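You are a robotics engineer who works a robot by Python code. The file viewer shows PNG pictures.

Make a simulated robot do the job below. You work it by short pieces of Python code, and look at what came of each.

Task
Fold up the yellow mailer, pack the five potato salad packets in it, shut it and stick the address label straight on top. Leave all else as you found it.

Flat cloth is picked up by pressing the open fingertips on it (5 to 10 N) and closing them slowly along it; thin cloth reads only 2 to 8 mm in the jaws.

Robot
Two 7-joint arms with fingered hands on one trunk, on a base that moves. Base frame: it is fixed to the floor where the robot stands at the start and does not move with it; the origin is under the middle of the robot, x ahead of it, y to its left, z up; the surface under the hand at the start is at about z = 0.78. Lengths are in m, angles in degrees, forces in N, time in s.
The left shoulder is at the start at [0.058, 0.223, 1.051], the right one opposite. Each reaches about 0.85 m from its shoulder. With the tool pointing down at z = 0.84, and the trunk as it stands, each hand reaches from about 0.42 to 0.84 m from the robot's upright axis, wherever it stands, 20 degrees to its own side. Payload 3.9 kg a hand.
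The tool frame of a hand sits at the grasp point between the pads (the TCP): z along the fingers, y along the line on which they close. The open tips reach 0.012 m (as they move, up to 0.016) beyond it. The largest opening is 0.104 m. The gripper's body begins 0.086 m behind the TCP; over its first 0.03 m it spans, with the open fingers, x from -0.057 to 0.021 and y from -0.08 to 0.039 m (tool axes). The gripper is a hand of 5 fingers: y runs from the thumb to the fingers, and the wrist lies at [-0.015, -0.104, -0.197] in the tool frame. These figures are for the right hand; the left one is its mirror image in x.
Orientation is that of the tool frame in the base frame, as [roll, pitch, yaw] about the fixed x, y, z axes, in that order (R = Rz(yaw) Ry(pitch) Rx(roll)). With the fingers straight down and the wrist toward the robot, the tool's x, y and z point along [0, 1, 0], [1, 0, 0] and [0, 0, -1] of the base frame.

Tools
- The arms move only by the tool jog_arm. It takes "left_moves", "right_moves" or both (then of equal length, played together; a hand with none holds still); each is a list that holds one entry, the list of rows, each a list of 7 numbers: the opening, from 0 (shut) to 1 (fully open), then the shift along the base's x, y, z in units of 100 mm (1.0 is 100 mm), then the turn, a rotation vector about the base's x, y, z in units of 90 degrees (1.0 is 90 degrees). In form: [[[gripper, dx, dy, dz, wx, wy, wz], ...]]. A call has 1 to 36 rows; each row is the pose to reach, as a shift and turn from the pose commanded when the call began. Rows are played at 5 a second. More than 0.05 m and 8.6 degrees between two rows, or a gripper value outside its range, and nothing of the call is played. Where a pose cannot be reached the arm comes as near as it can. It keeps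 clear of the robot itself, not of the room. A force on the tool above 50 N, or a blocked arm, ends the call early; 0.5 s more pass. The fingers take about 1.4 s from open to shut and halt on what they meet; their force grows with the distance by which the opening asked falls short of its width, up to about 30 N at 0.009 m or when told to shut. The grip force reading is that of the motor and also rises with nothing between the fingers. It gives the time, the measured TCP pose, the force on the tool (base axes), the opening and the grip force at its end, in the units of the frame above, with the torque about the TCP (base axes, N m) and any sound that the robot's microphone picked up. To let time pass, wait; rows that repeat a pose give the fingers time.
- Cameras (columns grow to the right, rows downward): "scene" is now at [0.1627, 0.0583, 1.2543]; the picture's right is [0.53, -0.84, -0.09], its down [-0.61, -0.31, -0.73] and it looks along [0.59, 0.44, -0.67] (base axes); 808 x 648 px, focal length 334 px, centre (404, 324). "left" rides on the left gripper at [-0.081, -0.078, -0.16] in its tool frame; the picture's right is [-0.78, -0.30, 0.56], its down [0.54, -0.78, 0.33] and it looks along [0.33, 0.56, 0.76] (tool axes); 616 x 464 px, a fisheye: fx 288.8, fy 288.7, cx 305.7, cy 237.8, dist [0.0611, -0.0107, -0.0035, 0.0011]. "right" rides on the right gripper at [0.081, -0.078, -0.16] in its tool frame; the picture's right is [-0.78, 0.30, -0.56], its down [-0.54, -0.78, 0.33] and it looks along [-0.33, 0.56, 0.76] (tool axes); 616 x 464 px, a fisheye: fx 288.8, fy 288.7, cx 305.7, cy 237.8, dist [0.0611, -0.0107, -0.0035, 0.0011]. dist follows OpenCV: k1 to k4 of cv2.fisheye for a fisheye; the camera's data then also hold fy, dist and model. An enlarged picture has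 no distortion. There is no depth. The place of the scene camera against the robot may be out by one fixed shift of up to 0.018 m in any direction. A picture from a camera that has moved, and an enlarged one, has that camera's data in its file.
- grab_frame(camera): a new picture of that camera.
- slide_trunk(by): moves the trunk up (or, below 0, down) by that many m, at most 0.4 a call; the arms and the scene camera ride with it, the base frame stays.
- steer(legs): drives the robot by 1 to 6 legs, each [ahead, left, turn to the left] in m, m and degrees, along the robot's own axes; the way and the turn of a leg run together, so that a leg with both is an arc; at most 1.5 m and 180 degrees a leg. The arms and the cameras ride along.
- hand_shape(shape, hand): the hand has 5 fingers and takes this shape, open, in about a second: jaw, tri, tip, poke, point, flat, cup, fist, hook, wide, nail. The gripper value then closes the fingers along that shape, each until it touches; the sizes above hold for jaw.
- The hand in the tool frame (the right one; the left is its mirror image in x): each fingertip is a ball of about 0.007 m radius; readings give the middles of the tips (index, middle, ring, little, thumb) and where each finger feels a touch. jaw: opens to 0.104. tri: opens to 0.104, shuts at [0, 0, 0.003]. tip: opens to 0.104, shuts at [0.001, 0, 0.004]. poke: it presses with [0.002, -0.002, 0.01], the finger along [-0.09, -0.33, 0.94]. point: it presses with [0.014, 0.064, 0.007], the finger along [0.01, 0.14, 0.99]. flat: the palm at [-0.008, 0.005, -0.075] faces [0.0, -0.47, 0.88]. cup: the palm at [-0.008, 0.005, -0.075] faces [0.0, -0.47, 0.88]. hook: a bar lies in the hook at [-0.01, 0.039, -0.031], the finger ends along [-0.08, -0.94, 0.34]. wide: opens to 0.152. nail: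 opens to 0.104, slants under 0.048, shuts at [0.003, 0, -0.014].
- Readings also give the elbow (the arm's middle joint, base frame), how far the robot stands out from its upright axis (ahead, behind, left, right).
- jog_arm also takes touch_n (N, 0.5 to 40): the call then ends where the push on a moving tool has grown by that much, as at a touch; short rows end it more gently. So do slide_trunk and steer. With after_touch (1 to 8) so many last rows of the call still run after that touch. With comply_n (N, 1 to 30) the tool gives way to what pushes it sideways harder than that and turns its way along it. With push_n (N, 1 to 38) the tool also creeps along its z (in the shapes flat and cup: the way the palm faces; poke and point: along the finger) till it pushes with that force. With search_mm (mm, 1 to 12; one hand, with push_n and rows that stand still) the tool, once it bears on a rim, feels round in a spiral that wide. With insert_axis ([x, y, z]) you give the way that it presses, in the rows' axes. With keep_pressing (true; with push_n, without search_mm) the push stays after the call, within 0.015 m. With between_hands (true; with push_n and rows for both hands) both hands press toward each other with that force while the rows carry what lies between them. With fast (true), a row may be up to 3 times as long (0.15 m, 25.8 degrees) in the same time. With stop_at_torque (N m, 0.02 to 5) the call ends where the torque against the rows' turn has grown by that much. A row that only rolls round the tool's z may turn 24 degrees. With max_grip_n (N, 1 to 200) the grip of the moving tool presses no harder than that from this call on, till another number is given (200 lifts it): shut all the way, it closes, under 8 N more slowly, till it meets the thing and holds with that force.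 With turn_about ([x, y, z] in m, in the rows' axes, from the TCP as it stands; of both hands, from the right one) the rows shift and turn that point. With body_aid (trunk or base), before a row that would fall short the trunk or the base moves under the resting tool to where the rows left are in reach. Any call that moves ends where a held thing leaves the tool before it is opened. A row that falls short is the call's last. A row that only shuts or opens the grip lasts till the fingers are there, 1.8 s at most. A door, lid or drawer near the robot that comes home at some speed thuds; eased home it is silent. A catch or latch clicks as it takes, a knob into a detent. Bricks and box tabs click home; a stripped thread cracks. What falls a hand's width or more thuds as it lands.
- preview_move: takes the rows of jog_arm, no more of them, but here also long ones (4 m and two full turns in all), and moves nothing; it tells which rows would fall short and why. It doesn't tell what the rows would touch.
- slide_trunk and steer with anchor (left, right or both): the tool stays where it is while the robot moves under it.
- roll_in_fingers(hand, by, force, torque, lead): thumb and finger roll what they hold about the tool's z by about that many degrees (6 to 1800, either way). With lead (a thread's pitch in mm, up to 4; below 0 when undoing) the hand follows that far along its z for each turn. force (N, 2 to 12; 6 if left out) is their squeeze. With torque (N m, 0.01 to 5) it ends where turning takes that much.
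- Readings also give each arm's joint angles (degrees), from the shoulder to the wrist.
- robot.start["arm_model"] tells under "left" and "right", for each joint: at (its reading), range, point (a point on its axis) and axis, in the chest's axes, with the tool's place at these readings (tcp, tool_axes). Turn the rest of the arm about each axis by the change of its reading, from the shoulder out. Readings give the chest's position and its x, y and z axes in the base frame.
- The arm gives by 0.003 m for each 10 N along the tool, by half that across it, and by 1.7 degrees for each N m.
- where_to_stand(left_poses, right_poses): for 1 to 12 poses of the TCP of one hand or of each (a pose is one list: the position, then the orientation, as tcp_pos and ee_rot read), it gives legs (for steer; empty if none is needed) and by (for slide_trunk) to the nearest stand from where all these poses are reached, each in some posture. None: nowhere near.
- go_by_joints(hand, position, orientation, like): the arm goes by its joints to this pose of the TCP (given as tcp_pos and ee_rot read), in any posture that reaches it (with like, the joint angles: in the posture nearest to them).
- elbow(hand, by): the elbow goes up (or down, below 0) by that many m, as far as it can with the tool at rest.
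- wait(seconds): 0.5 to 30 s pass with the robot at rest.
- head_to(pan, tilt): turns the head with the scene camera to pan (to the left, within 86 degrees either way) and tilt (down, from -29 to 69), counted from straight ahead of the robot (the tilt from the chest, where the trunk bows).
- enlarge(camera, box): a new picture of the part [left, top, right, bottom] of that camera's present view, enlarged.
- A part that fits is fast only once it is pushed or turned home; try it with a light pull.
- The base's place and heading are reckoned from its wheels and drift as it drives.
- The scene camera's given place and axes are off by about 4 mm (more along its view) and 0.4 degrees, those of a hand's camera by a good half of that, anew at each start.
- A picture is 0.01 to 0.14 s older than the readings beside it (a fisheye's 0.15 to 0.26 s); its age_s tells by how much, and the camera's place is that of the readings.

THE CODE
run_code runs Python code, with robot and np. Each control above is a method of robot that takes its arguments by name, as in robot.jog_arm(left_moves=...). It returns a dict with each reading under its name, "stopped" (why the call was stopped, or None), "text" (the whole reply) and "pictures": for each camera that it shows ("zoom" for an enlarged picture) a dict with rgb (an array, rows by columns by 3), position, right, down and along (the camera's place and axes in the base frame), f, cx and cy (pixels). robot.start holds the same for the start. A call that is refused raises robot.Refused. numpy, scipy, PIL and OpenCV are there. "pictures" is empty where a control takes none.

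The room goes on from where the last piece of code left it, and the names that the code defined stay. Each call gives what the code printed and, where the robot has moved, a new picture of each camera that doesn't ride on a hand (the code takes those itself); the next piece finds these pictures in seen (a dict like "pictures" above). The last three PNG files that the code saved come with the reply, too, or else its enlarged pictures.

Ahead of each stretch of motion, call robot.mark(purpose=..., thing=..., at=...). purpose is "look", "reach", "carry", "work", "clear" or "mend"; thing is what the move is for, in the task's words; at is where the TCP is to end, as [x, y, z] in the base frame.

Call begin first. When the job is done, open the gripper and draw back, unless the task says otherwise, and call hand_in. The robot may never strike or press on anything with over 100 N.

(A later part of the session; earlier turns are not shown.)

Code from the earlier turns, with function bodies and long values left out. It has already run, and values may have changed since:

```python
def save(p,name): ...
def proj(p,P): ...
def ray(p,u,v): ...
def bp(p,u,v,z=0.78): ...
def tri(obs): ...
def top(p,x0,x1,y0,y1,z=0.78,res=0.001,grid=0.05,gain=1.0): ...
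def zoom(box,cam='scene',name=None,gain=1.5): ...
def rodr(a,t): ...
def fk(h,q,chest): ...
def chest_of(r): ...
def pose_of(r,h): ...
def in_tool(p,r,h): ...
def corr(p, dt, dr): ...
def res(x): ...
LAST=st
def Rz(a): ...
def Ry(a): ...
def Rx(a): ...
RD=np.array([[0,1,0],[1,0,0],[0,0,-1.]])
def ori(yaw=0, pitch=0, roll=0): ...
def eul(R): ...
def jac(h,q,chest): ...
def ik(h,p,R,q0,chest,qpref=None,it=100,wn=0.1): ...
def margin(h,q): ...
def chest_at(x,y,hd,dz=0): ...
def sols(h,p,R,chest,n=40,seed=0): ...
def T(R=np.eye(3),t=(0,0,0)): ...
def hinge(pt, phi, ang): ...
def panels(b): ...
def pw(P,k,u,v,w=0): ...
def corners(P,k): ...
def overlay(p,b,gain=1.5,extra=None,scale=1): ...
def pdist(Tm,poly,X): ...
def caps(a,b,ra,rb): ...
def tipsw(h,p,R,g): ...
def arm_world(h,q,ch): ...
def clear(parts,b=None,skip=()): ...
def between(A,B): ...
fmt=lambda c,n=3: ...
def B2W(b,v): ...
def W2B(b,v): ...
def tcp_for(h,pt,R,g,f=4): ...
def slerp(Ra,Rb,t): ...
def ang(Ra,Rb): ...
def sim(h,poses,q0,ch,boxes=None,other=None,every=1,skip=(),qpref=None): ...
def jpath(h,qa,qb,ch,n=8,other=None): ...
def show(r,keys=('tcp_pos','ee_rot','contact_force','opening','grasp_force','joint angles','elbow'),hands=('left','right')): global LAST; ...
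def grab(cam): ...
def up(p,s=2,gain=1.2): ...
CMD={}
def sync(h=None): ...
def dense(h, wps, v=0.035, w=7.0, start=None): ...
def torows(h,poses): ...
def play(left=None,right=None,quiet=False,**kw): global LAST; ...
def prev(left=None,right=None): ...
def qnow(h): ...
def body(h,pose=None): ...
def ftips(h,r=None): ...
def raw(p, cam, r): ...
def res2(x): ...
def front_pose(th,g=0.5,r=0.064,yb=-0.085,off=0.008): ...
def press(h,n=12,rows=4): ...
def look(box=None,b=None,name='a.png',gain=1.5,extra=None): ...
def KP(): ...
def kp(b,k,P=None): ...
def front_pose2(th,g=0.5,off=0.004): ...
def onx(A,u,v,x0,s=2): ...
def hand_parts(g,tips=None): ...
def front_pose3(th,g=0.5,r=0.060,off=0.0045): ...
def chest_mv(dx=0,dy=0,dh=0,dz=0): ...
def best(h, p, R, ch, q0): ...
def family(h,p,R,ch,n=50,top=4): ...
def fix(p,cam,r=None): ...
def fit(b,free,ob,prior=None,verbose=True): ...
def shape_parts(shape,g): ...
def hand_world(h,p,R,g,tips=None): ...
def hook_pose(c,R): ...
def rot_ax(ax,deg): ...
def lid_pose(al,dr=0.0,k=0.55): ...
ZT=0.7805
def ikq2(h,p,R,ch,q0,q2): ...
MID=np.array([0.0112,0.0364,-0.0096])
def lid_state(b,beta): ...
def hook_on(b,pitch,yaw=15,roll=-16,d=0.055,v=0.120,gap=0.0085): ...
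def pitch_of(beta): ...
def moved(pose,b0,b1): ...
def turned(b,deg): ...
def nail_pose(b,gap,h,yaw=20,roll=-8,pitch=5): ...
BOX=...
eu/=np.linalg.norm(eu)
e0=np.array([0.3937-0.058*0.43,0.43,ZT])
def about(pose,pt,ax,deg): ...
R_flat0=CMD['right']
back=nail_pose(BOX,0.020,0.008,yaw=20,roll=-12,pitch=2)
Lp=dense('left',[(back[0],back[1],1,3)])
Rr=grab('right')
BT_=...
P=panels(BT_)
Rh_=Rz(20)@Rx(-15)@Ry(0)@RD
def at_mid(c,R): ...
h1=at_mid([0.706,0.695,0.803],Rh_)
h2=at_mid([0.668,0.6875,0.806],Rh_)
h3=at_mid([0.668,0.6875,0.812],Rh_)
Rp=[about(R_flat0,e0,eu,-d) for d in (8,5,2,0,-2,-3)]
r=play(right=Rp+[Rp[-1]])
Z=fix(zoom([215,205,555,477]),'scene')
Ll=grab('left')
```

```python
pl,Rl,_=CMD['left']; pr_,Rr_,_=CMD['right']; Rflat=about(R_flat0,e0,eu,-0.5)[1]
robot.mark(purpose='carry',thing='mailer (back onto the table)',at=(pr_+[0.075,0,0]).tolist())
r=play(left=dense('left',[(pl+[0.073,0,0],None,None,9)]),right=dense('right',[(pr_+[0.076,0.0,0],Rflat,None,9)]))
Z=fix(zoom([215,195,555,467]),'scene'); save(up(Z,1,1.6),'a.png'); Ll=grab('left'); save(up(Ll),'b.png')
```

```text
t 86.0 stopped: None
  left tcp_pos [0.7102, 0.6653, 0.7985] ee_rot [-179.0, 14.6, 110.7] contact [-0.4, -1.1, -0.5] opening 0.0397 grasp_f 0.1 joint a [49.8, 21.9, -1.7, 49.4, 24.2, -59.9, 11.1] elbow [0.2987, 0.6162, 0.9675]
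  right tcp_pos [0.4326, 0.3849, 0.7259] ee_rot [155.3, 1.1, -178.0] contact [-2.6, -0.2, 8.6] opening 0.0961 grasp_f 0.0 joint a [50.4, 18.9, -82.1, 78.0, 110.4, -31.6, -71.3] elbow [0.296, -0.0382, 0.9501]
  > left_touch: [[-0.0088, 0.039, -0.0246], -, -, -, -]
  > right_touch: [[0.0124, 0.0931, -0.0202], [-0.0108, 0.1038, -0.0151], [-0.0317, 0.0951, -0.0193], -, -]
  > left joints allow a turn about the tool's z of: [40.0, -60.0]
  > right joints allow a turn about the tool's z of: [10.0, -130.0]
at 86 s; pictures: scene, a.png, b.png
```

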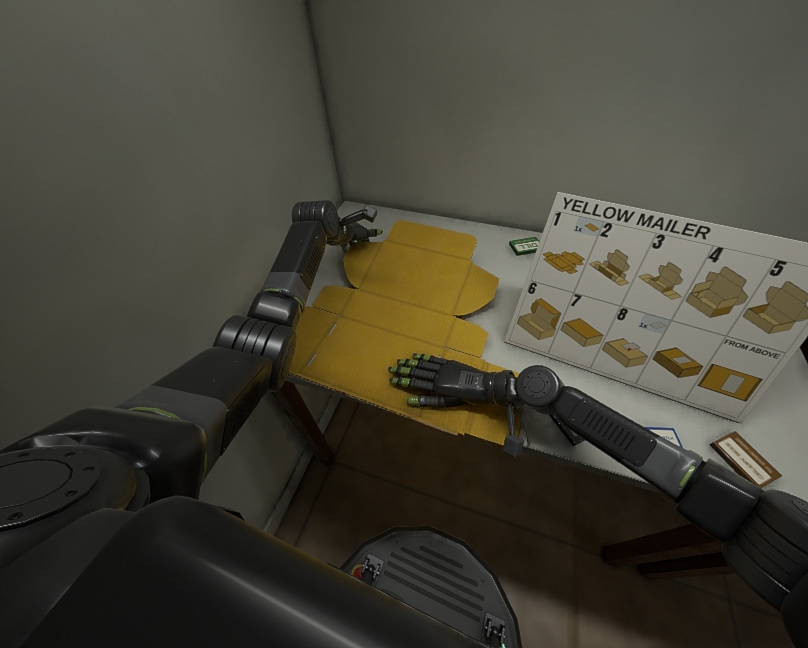

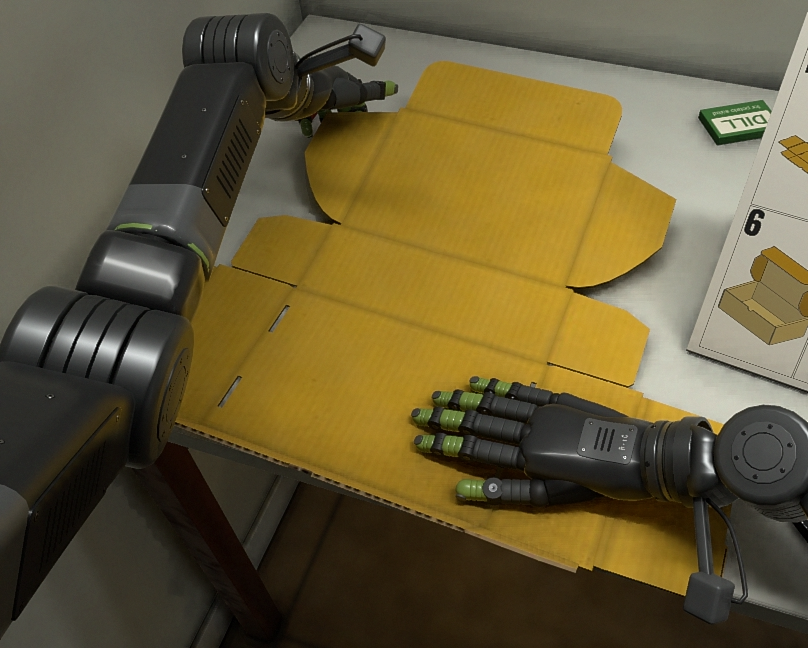

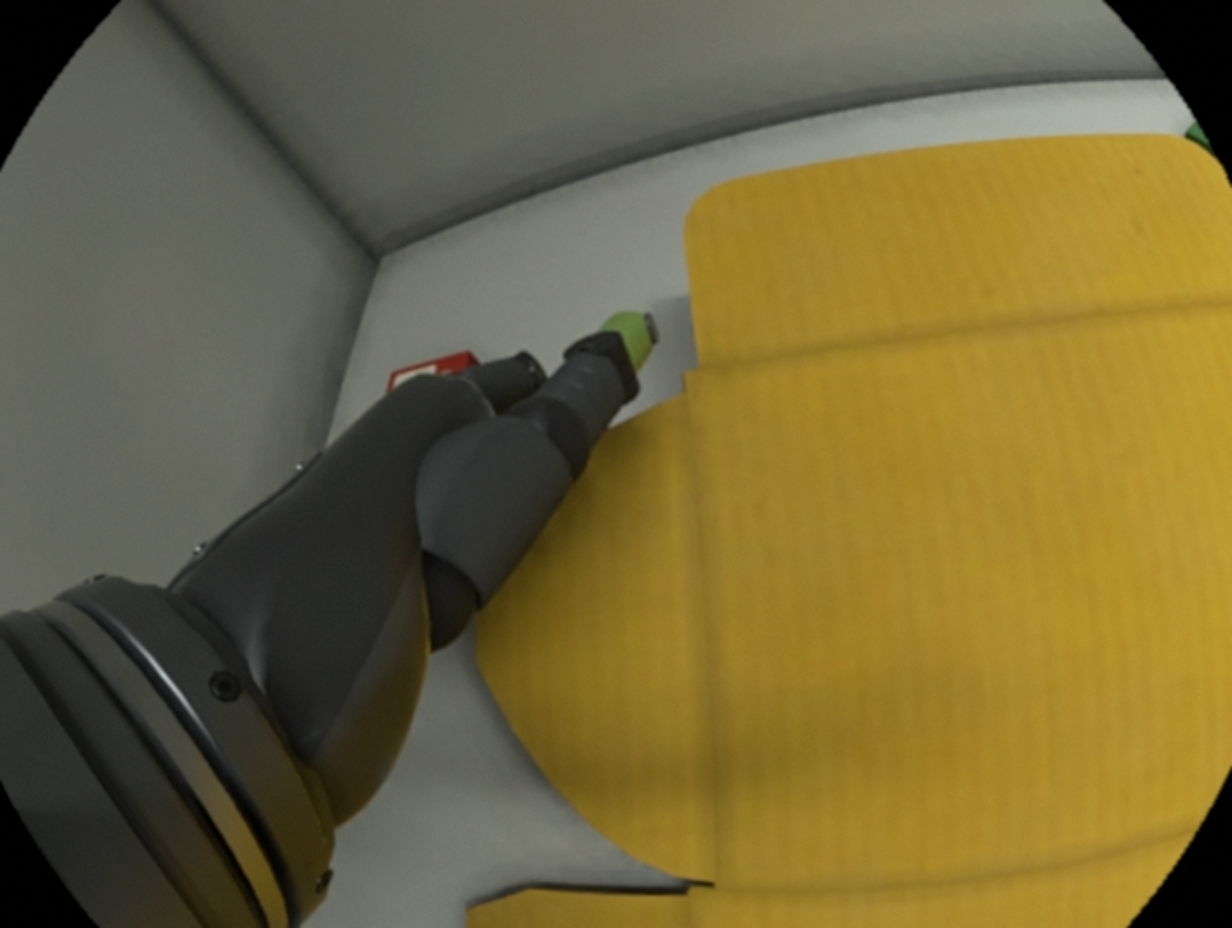

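```python
BOX=fit(dict(BOX,x=0.45,B=8,F=68),['x','y','yaw','B','lid','wL','F'],[(Z,1,dict(bBL=(297,286),bBR=(548,363),lidHR=(566,286),lidHL=(341,223),lidFL=(401,109),lidFR=(611,153),wR=(676,199),BRc=(650,329),oRF=(591,571),oRB=(643,392),oLB=(221,265),FRc=(577,572),FtR=(462,528),BLc=(259,218))),
  (Ll,2,dict(lidFL=(682,372),wL2=(478,662),lidHL=(714,884),BLc=(466,907)))],prior={'lid':3,'wL':3})
print(W2B(BOX,ftips('right'))); print(W2B(BOX,ftips('left')))
P=panels(BOX); Tw=P['wL'][0]; print('tips in wing frame',(ftips('left')-Tw[:3,3])@Tw[:3,:3])
IDX=np.array([-0.0081,0.0331,-0.0162])
def hook_i(b,pitch,yaw=20,roll=-15,d=0.040,v=0.124,gap=0.0085):
    P=panels(b); c=pw(P,'wL',d,-v,-gap); R=Rz(b['yaw']+yaw)@Rx(roll)@Ry(-pitch)@RD
    return c-R@IDX,R,1.0
def lid_state(b,beta):
    f=min(1,beta/14.); return dict(b,B=beta,lid=7*f,wL=3*f)
q=qnow('left')
for beta,ddx in ((10,0),(30,0),(45,0),(60,0),(75,0),(75,-0.08),(90,-0.08),(105,-0.08),(120,-0.08),(135,-0.08)):
    ch=chest_mv(ddx); b=lid_state(BOX,beta); p,R,g=hook_i(b,pitch_of(beta))
    q,e=ik('left',p,R,q,ch); parts={**hand_world('left',p,R,g),**arm_world('left',q,ch)}
    print(beta,ddx,'e%.0f'%(e*1000),np.round(np.degrees(q)).astype(int),np.round(fk('left',q,ch)[2][[3,5]],2).tolist(),fmt(clear(parts,b),6))
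print(fmt(clear(hand_world('right',*CMD['right']),lid_state(BOX,135),skip=('base','table','oR')),4))
```

```text
fit {'x': '0.4506±0.5', 'y': '0.5176±0.4', 'yaw': '-0.6±0.1', 'B': '8.9±0.8', 'lid': '4.9±1.3', 'wL': '2.0±1.8', 'F': '64.4±0.9'}
  res mm bBL:0.3 bBR:0.5 lidHR:0.5 lidHL:0.9 lidFL:3.0 lidFR:2.8 wR:0.8 BRc:0.4 oRF:1.7 oRB:0.9 oLB:2.6 FRc:2.1 FtR:1.6 BLc:1.2 lidFL:2.2 wL2:0.7 lidHL:2.6 BLc:1.7
[[-0.0332 -0.0566  0.005 ]
 [-0.0102 -0.0446  0.006 ]
 [ 0.0119 -0.0538  0.0062]
 [ 0.0346 -0.0767  0.0084]
 [-0.0606 -0.1035  0.0089]]
[[0.2911 0.1603 0.0325]
 [0.2887 0.1748 0.0227]
 [0.2752 0.1898 0.0239]
 [0.2597 0.2062 0.0323]
 [0.3184 0.1327 0.0667]]
tips in wing frame [[ 0.0429 -0.1289 -0.0128]
 [ 0.057  -0.1242 -0.0223]
 [ 0.0722 -0.1114 -0.0184]
 [ 0.089  -0.0983 -0.0071]
 [ 0.0163 -0.1636  0.0148]]
10 0 e0 [ 48  23  -1  52  26 -61  10] [[0.29, 0.62, 0.96], [0.58, 0.69, 0.99]] idx/wL:0 ring/wL:2 mid/wL:6 lit/wL:9 thumb/wL:13 thumb/lid:17
30 0 e0 [ 38  25   2  77  22 -65  19] [[0.25, 0.63, 0.93], [0.53, 0.68, 1.04]] ring/wL:2 idx/wL:3 mid/wL:7 lit/wL:8 thumb/wL:8 thumb/lid:11
45 0 e0 [ 30  26   5  93  19 -66  24] [[0.21, 0.64, 0.91], [0.48, 0.66, 1.05]] ring/wL:-1 idx/wL:3 thumb/wL:6 thumb/lid:7 mid/wL:8 thumb/tuck:9
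60 0 e0 [ 24  28   9 106  20 -71  26] [[0.19, 0.65, 0.9], [0.43, 0.66, 1.08]] ring/wL:-5 idx/wL:3 thumb/wL:4 thumb/lid:5 thumb/tuck:7 mid/wL:8
75 0 e0 [ 16  29  14 117  22 -74  28] [[0.15, 0.66, 0.89], [0.38, 0.66, 1.09]] ring/wL:-8 idx/wL:3 thumb/wL:4 thumb/lid:4 thumb/tuck:4 mid/wL:5
75 -0.08 e0 [ 30  28   5 101  18 -69  27] [[0.13, 0.65, 0.91], [0.38, 0.66, 1.09]] ring/wL:-8 idx/wL:3 thumb/wL:4 thumb/lid:4 thumb/tuck:4 mid/wL:5
90 -0.08 e0 [ 20  29  11 113  19 -70  29] [[0.08, 0.66, 0.89], [0.32, 0.65, 1.08]] ring/wL:-7 thumb/tuck:2 mid/wL:3 idx/wL:3 thumb/lid:4 thumb/wL:5
105 -0.08 e0 [ 10  31  17 122  23 -73  30] [[0.04, 0.67, 0.89], [0.27, 0.66, 1.08]] ring/wL:-7 thumb/tuck:-1 mid/wL:0 idx/wL:3 thumb/lid:7 thumb/wL:8
120 -0.08 e0 [ -1  30  23 129  26 -72  29] [[-0.02, 0.66, 0.88], [0.22, 0.66, 1.06]] ring/wL:-7 thumb/tuck:-5 mid/wL:-2 idx/wL:2 thumb/lid:13 thumb/wL:14
135 -0.08 e0 [-11  26  28 132  28 -67  26] [[-0.07, 0.65, 0.88], [0.19, 0.66, 1.03]] ring/wL:-7 mid/wL:-5 thumb/tuck:0 idx/wL:1 lit/wL:16 palm/tuck:21
thumb/sR:-1 wrist/iR:3 palm/BR:4 thumb/iR:4
at 86 s; pictures: none, as the robot has not moved
```

```python
sync('right'); robot.mark(purpose='work',thing="mailer's base (hold it down)",at=CMD['right'][0].tolist()); r=press('right',17,rows=3)
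def vv(beta): return np.interp(beta,[10,20,60,100,135],[0.124,0.120,0.118,0.110,0.106])
def fold_pose(b,beta): return hook_i(lid_state(b,beta),pitch_of(beta),yaw=np.interp(beta,[10,60,135],[20,18,12]),roll=np.interp(beta,[10,60,135],[-15,-18,-20]),v=vv(beta),d=0.041,gap=np.interp(beta,[10,45,90,135],[0.0085,0.010,0.012,0.012]))
for beta in (20,45,70,100,120,135): print(beta,fmt(clear(hand_world('left',*fold_pose(BOX,beta)),lid_state(BOX,beta)),6))
seq=[fold_pose(BOX,b_) for b_ in (11,15,20,26,32,38,44,50,56,62,68)]
robot.mark(purpose='work',thing="mailer's back wall and lid (fold up)",at=seq[-1][0].tolist())
r=play(left=seq+[seq[-1]]*2)
Z=fix(zoom([215,165,575,453]),'scene'); save(up(Z,1,1.6),'a.png'); save(overlay(Z,lid_state(BOX,68)),'c.png'); Ll=grab('left'); save(up(Ll),'b.png')
```

```text
[right off target by 3.1 mm 0.8 deg -> resync]
t 87.0 stopped: None
  right tcp_pos [0.4323, 0.3859, 0.723] ee_rot [154.5, 1.1, -178.1] contact [-2.3, -2.3, 15.0] opening 0.0002 grasp_f 0.0 joint a [49.3, 18.6, -80.8, 77.0, 111.4, -32.3, -73.4] elbow [0.2904, -0.0369, 0.9436]
  > left_mean force: [0.37, 0.37, -1.24]
  > left_touch: [[-0.0096, 0.0396, -0.0243], -, -, -, -]
  > right_mean force: [-2.31, -1.1, 12.45]
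  > right_touch: [[0.0114, 0.0948, -0.0209], [-0.0109, 0.1052, -0.0166], [-0.0321, 0.0956, -0.0205], -, [0.0258, 0.0243, -0.0626]]
  > right joints allow a turn about the tool's z of: [10.0, -130.0]
20 idx/wL:-1 ring/wL:3 mid/wL:4 thumb/wL:9 lit/wL:9 thumb/lid:14
45 ring/wL:2 thumb/wL:2 idx/wL:2 mid/wL:4 thumb/lid:7 lit/wL:9
70 ring/wL:-3 thumb/wL:-2 thumb/lid:4 mid/wL:4 idx/wL:6 thumb/tuck:8
100 ring/wL:-6 thumb/wL:-1 thumb/lid:3 mid/wL:6 thumb/tuck:6 idx/wL:7
120 ring/wL:-8 mid/wL:2 thumb/tuck:5 idx/wL:6 thumb/wL:8 thumb/lid:8
135 ring/wL:-7 mid/wL:-1 idx/wL:5 lit/wL:12 thumb/tuck:14 thumb/wL:16
t 90.1 stopped: None
  left tcp_pos [0.5767, 0.6709, 0.9353] ee_rot [159.4, 18.6, 107.4] contact [2.2, 1.3, 1.1] opening 0.04 grasp_f 0.0 joint a [18.7, 28.1, 14.3, 110.1, 26.2, -70.9, 24.2] elbow [0.1608, 0.6554, 0.8912]
  > left_mean force: [1.89, -0.21, 1.53]
  > left_touch: [[-0.0078, 0.028, -0.0205], -, [0.0271, 0.0271, -0.0188], -, [-0.0458, 0.041, -0.0399]]
  > right_mean force: [-1.49, 0.84, 16.36]
  > right_touch: [[0.0126, 0.0932, -0.0212], [-0.0113, 0.1044, -0.0157], [-0.0328, 0.0957, -0.0196], -, [0.0409, 0.0527, -0.0409]]
  > left joints allow a turn about the tool's z of: [200.0, -210.0]
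at 90 s; pictures: scene, a.png, c.png, b.png
```

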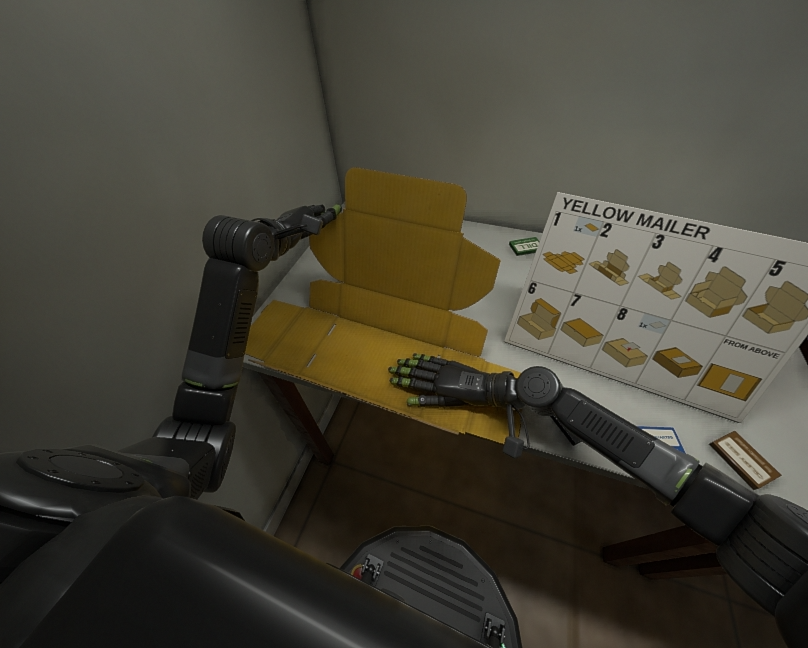

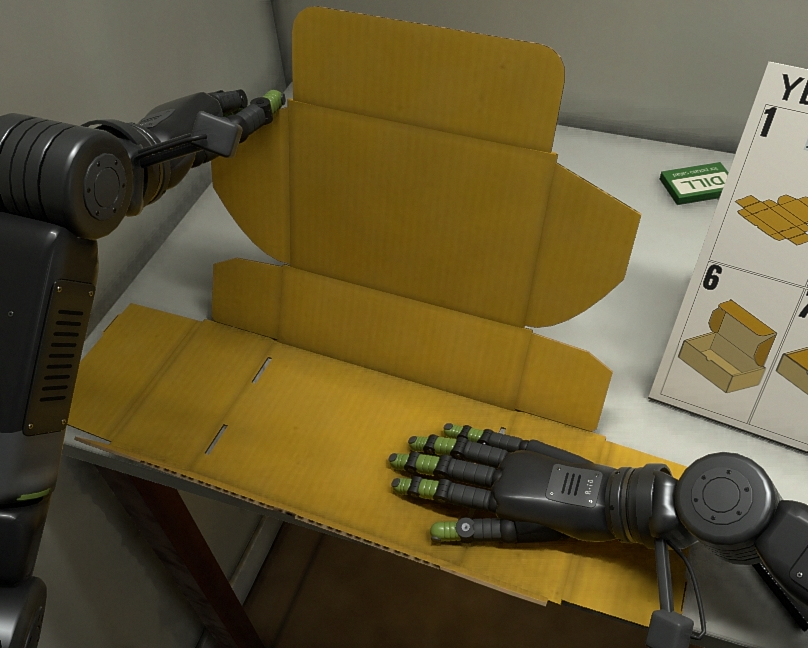

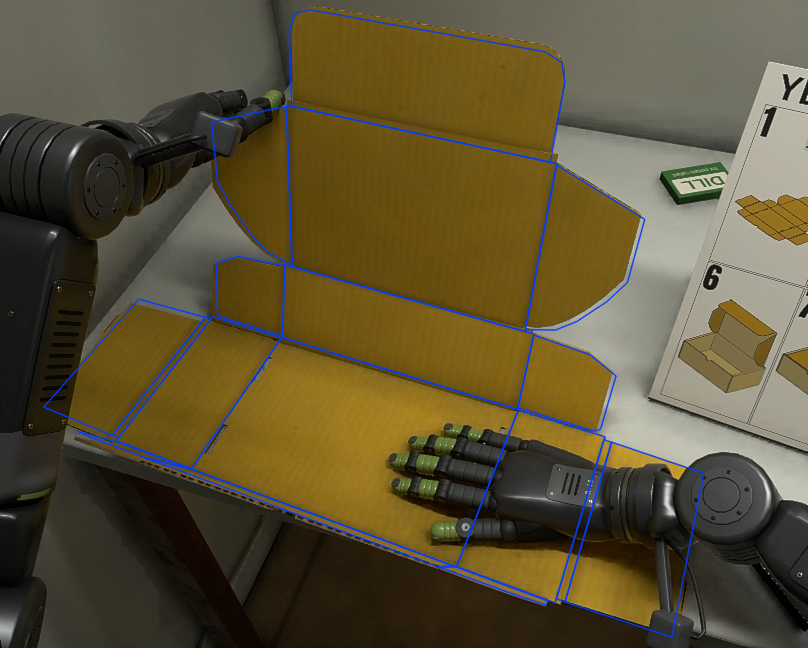

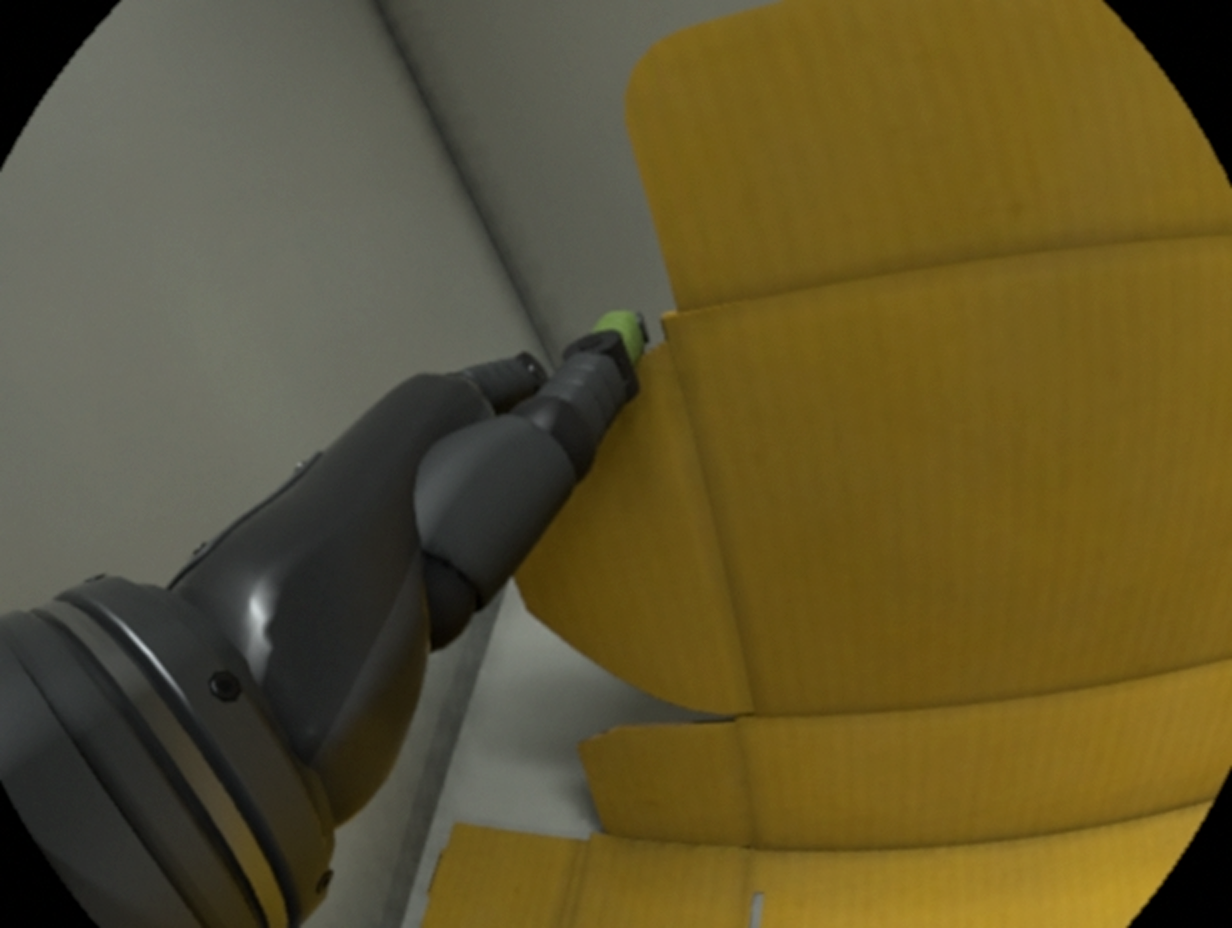

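```python
b=fit(dict(BOX,B=68,lid=7),['x','y','yaw','B','lid','wL','F'],[(Z,1,dict(bBL=(279,341),bBR=(514,411),lidHR=(523,326),lidHL=(289,264),lidFL=(285,100),lidFR=(557,155),wR=(641,215),BRc=(612,371),oRF=(557,603),oRB=(606,437),oLB=(207,319),iLB=(131,304),FRc=(547,604),FtR=(440,569),BLc=(213,264))),
  (Ll,2,dict(lidFL=(662,314),wL2=(526,609),lidHL=(750,715),BLc=(579,742),bBL=(750,848),iLB=(454,823)))],prior={'lid':3,'wL':3})
BOX=dict(BOX,x=b['x'],y=b['y'],yaw=b['yaw'],F=b['F'])
r=robot.steer(legs=[[-0.08,0,0]],anchor='both'); show(r); print(r['robot x, y, heading']); sync()
Z=fix(zoom([215,145,575,433]),'scene'); save(overlay(Z,b),'a.png')
```

```text
fit {'x': '0.4484±0.5', 'y': '0.5188±0.4', 'yaw': '0.5±0.1', 'B': '62.9±1.0', 'lid': '8.6±1.4', 'wL': '10.2±1.9', 'F': '63.7±0.8'}
  res mm bBL:2.8 bBR:2.7 lidHR:1.1 lidHL:2.4 lidFL:4.0 lidFR:1.7 wR:2.0 BRc:0.8 oRF:1.0 oRB:3.0 oLB:1.4 iLB:0.4 FRc:1.6 FtR:0.7 BLc:1.6 lidFL:5.3 wL2:1.6 lidHL:1.8 BLc:2.0 bBL:1.3 iLB:1.0
t 93.0 stopped: None
  left tcp_pos [0.5783, 0.6685, 0.935] ee_rot [159.5, 18.8, 107.7] contact [3.2, 2.3, 2.6] opening 0.0397 grasp_f 0.0 joint a [32.2, 26.3, 6.9, 92.7, 22.9, -65.3, 22.1] elbow [0.1462, 0.6466, 0.9141]
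  right tcp_pos [0.4327, 0.3868, 0.7232] ee_rot [154.2, 0.7, -178.0] contact [-1.1, -1.1, 16.0] opening 0.0 grasp_f 0.1 joint a [51.7, 8.2, -71.2, 52.8, 117.9, -46.4, -86.9] elbow [0.2272, 0.0215, 0.9473]
  > left_touch: [[-0.0074, 0.0286, -0.0219], -, [0.0286, 0.0271, -0.0199], -, [-0.0472, 0.04, -0.0388]]
  > right_touch: [[0.0117, 0.0955, -0.0203], [-0.0102, 0.1044, -0.0165], [-0.0331, 0.0938, -0.0212], -, [0.0299, 0.0296, -0.0558]]
[-0.043, 0.2704, -0.4]
at 93 s; pictures: scene, a.png
```

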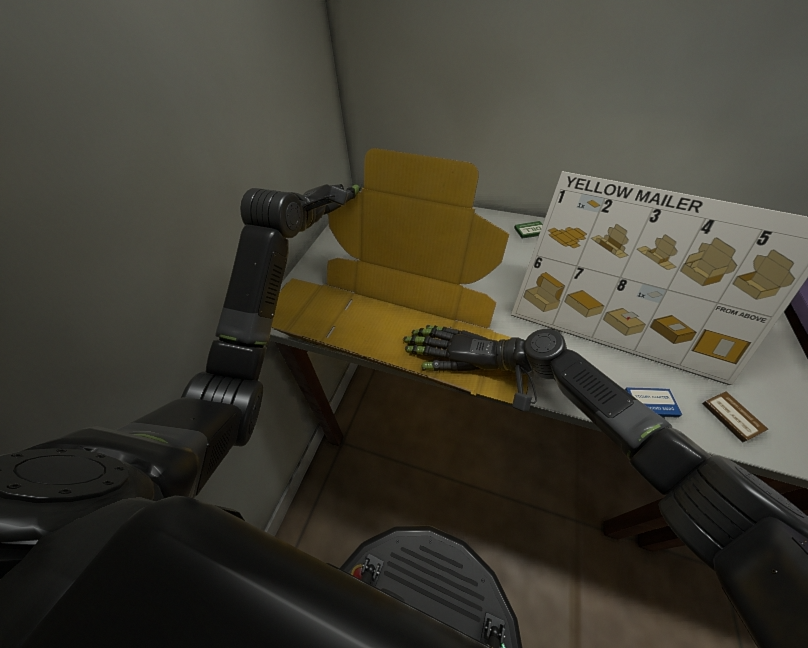

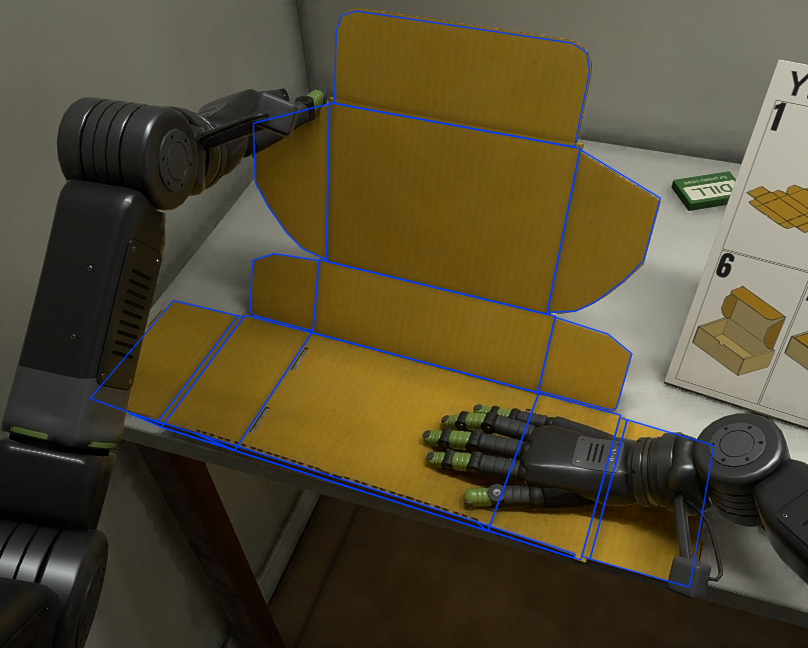

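```python
def lid_state(b,beta): return dict(b,B=beta,lid=8.5,wL=10)
Tw=panels(b)['wL'][0]; print((ftips('left')-Tw[:3,3])@Tw[:3,:3])
def fold_pose(b,beta):
    return hook_i(lid_state(b,beta),np.interp(beta,[63,90,135],[21.5,22,15]),yaw=np.interp(beta,[63,135],[17,14]),roll=np.interp(beta,[63,90,135],[-18.5,-20,-20]),v=np.interp(beta,[63,80,105,135],[0.121,0.121,0.115,0.108]),d=0.040,gap=0.0095)
print(fold_pose(BOX,63)[0],CMD['left'][0])
bs=(68,74,80,86,92,98,104,110,116,122,128,135); seq=[fold_pose(BOX,b_) for b_ in bs]
Q=sim('left',seq,qnow('left'),chest_of(LAST),[lid_state(BOX,b_) for b_ in bs],body('right'),every=2)
r=play(left=seq[:8]+[seq[7]]*2)
Z=fix(zoom([215,145,575,433]),'scene'); save(overlay(Z,lid_state(BOX,110)),'a.png'); Ll=grab('left'); save(up(Ll),'b.png'); Rr=grab('right'); save(overlay(Rr,lid_state(BOX,110),1.4,scale=2),'c.png')
```

```text
[[ 0.0391 -0.1134 -0.0053]
 [ 0.0552 -0.1048 -0.0127]
 [ 0.0725 -0.0976 -0.004 ]
 [ 0.0901 -0.0946  0.0118]
 [ 0.013  -0.1557 -0.0015]]
[0.5843 0.6698 0.9408] [0.5783 0.6685 0.935 ]
0 [0.568 0.67  0.947] e0 [ 31  27   8  96  24 -66  22] m48 | ring/wL:0 thumb/wL:4 idx/wL:4 thumb/lid:7 | other fore/idx:269
2 [0.527 0.669 0.955] e0 [ 24  28  12 105  26 -70  24] m39 | ring/wL:-2 idx/wL:4 thumb/wL:5 thumb/lid:7 | other thumb/mid:288
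4 [0.485 0.669 0.952] e0 [ 17  29  17 113  30 -72  24] m31 | ring/wL:-4 idx/wL:4 thumb/wL:4 thumb/lid:6 | other idx/ring:278
6 [0.445 0.669 0.941] e0 [ 10  30  22 119  34 -74  24] m25 | ring/wL:-6 idx/wL:4 mid/wL:4 thumb/wL:6 | other idx/mid:263
8 [0.408 0.669 0.923] e0 [  2  29  27 123  38 -74  22] m21 | ring/wL:-7 mid/wL:1 idx/wL:3 thumb/tuck:5 | other idx/mid:248
10 [0.376 0.669 0.898] e0 [ -5  27  31 126  41 -72  19] m18 | ring/wL:-8 mid/wL:-1 idx/wL:3 thumb/tuck:9 | other idx/mid:235
11 [0.361 0.669 0.881] e0 [ -8  26  32 126  42 -70  16] m18 | ring/wL:-7 mid/wL:-3 idx/wL:2 lit/wL:12 | other idx/mid:228
t 95.6 stopped: None
  left tcp_pos [0.4246, 0.6703, 0.9347] ee_rot [161.2, 19.9, 105.3] contact [0.8, 2.7, 0.6] opening 0.0397 grasp_f 0.1 joint a [6.2, 29.6, 24.5, 121.9, 36.0, -74.6, 22.9] elbow [0.0184, 0.6681, 0.883]
  > left_mean force: [1.32, 2.35, 0.01]
  > left_touch: [-, -, [0.0271, 0.0266, -0.015], -, -]
  > right_mean force: [-1.6, 0.39, 16.01]
  > right_touch: [[0.0119, 0.0941, -0.0212], [-0.0103, 0.1042, -0.0152], [-0.0333, 0.0954, -0.0189], -, [0.0336, 0.0335, -0.0508]]
  > left joints allow a turn about the tool's z of: [210.0, -240.0]
at 96 s; pictures: scene, a.png, b.png, c.png
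```

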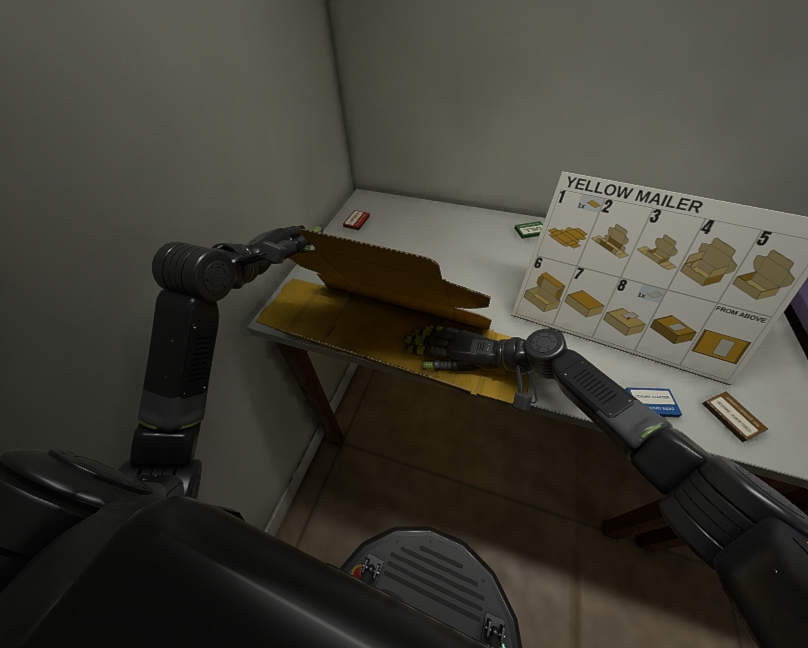

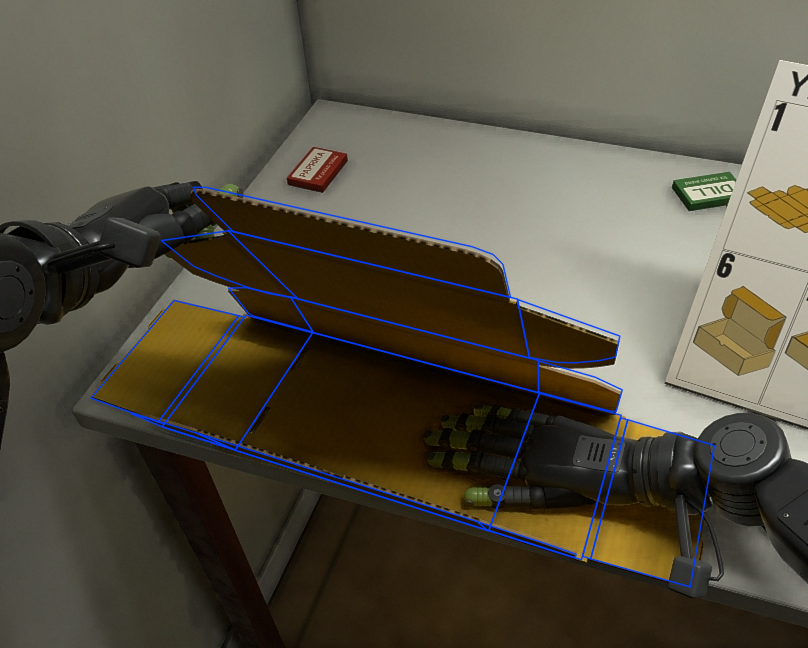

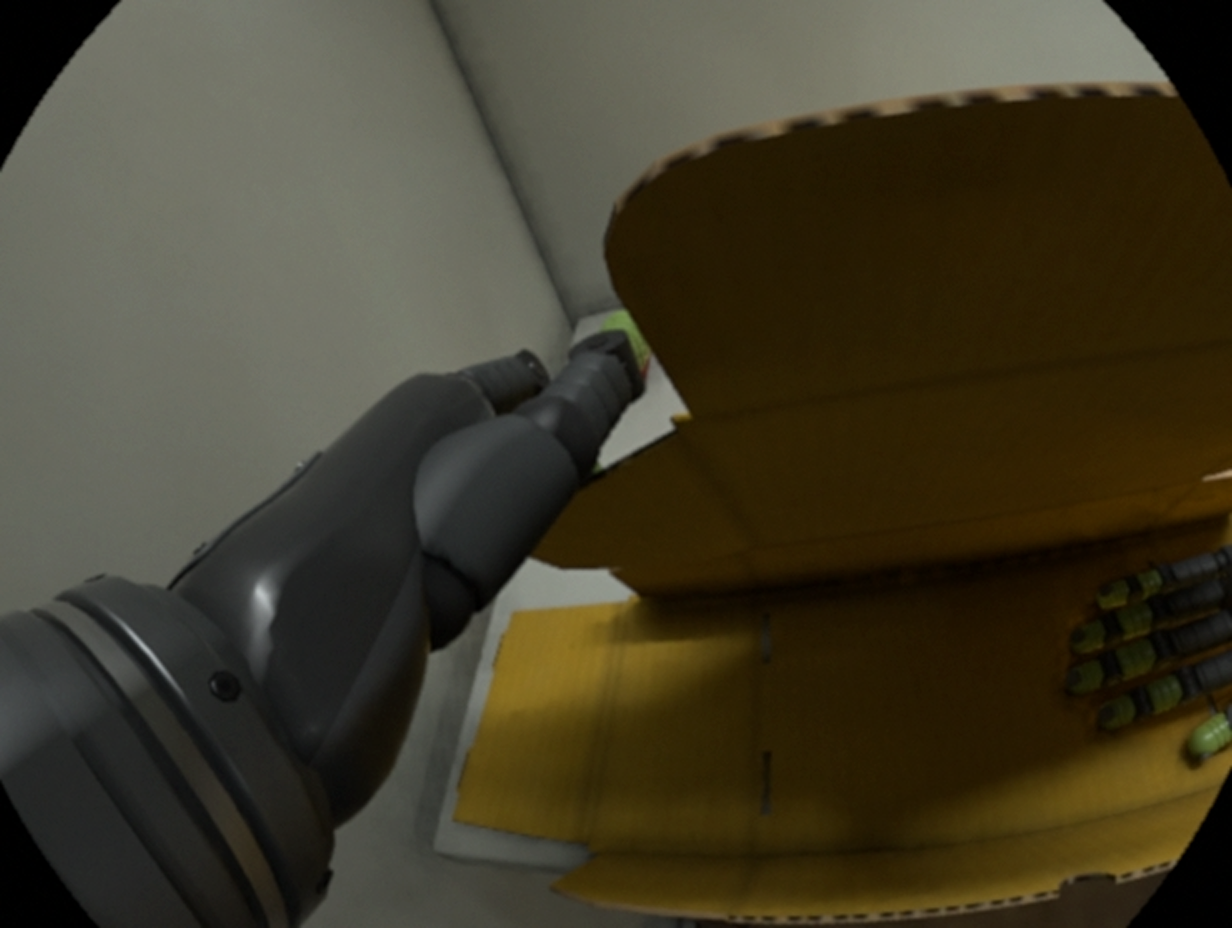

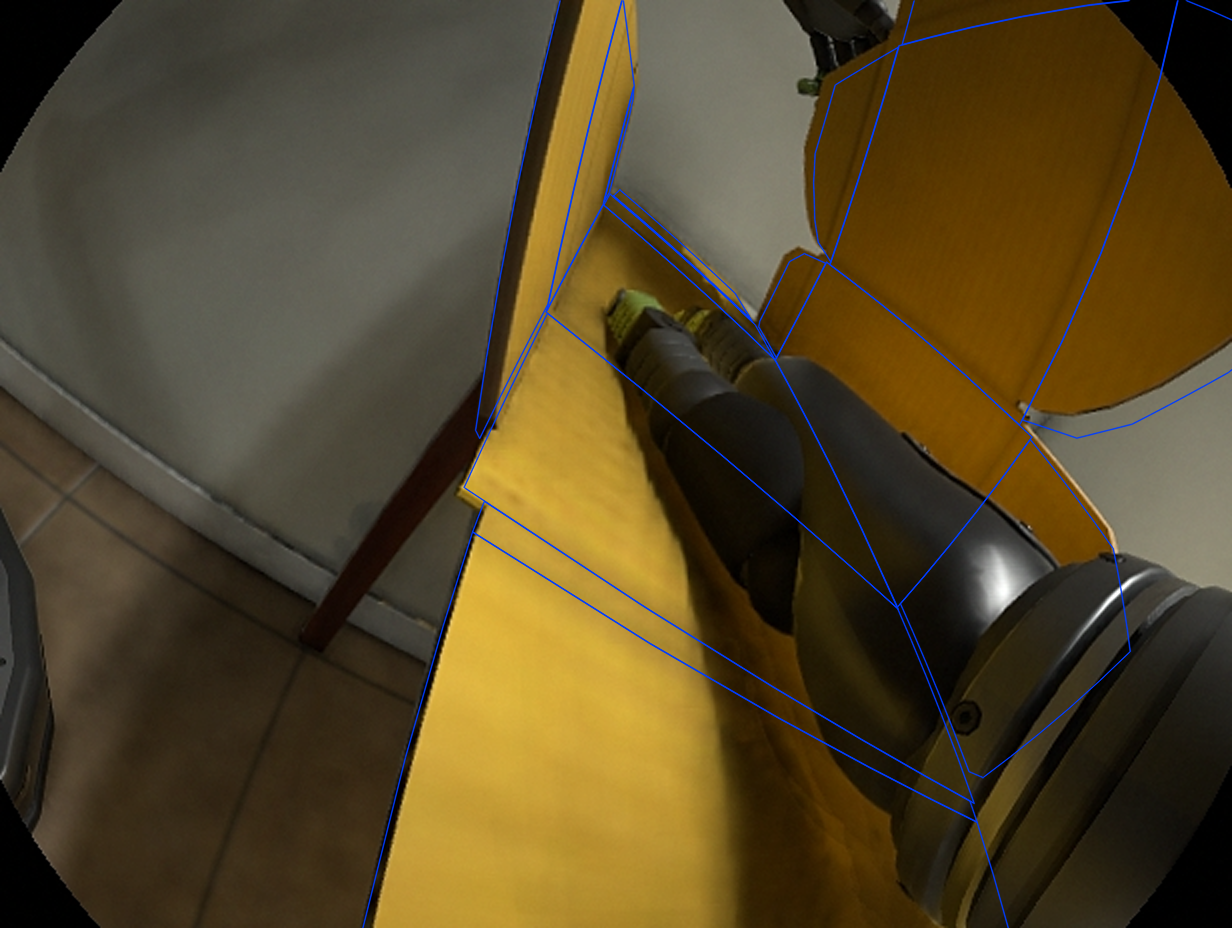

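```python
rest=[fold_pose(BOX,b_) for b_ in (116,122,127,131,134)]
r=play(left=rest+[rest[-1]]*2)
Z=fix(zoom([215,175,575,463]),'scene'); save(overlay(Z,lid_state(BOX,134)),'a.png'); Rr=grab('right'); save(overlay(Rr,lid_state(BOX,134),1.6,scale=2),'c.png')
```

```text
t 97.7 stopped: None
  left tcp_pos [0.3623, 0.6692, 0.8845] ee_rot [164.6, 20.2, 104.6] contact [0.9, 0.8, 0.5] opening 0.0397 grasp_f 0.1 joint a [-7.7, 26.0, 31.7, 126.5, 41.9, -71.1, 17.5] elbow [-0.0545, 0.6474, 0.8712]
  > left_mean force: [0.71, 0.43, 1.59]
  > left_touch: [-, -, [0.0309, 0.0271, -0.0085], -, -]
  > right_mean force: [-1.25, 0.86, 15.66]
  > right_touch: [[0.0115, 0.0943, -0.0193], [-0.0108, 0.1038, -0.0152], [-0.0335, 0.0954, -0.0192], -, [0.0345, 0.0314, -0.0508]]
  > left joints allow a turn about the tool's z of: [210.0, -250.0]
at 98 s; pictures: scene, a.png, c.png
```

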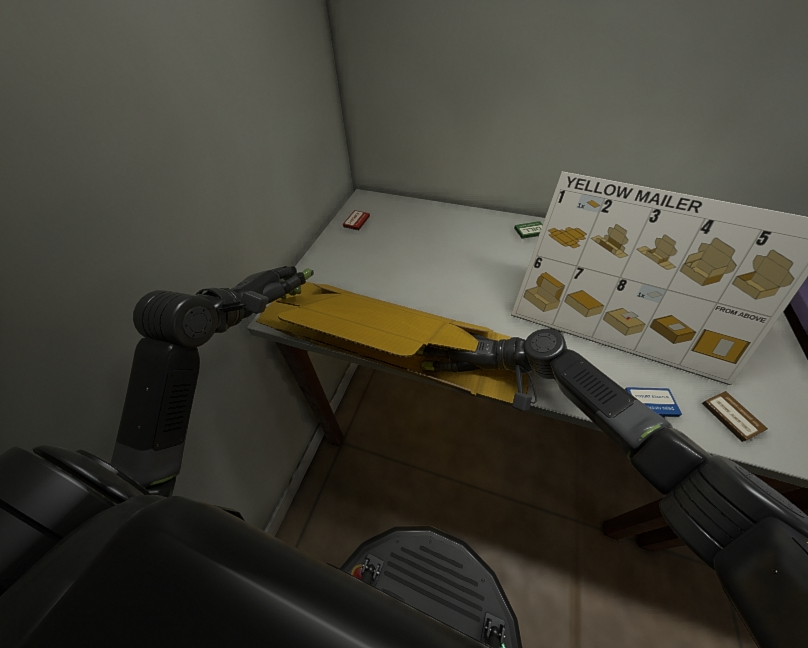

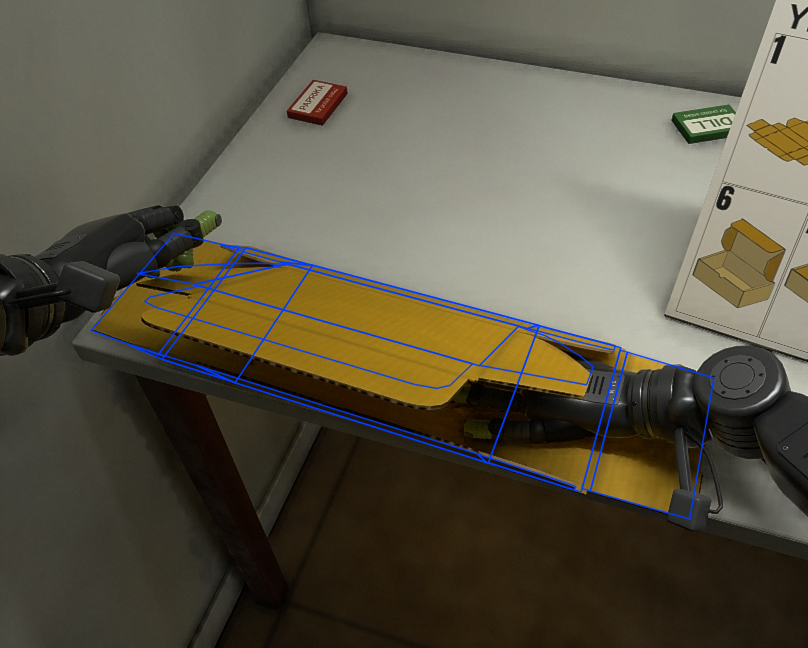

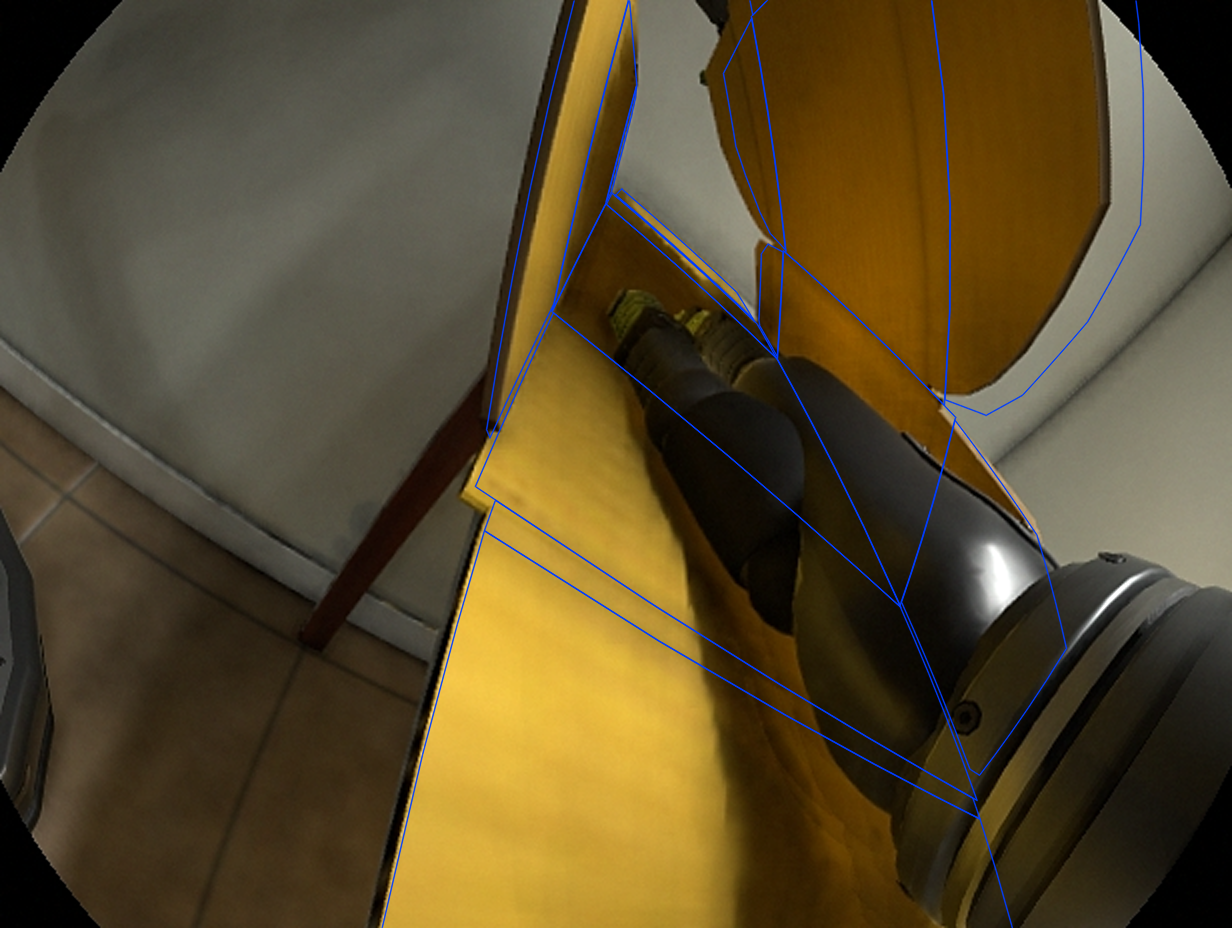

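```python
for s in (2,6,2):
    r=robot.wait(seconds=s); LAST=r; print(r['time'],r['left_mean force'],r['left_moment'],r['right_mean force'],r['left_touch'])
Rr=grab('right'); save(overlay(Rr,dict(BOX,B=135,lid=14,wL=10),1.6,scale=2),'c.png')
```

```text
99.7 [0.36, 1.07, 1.02] [0.04, -0.07, 0.01] [-0.92, 0.3, 16.31] [None, None, [0.0307, 0.0273, -0.0092], None, None]
105.7 [0.54, 0.86, 1.1] [0.07, -0.03, 0.0] [-0.91, 0.44, 16.49] [None, None, [0.031, 0.0269, -0.0086], None, None]
107.7 [0.5, 1.18, 0.98] [0.04, -0.02, -0.04] [-0.75, 0.7, 16.42] [None, None, [0.0313, 0.0273, -0.0088], None, None]
at 108 s; pictures: scene, c.png
```

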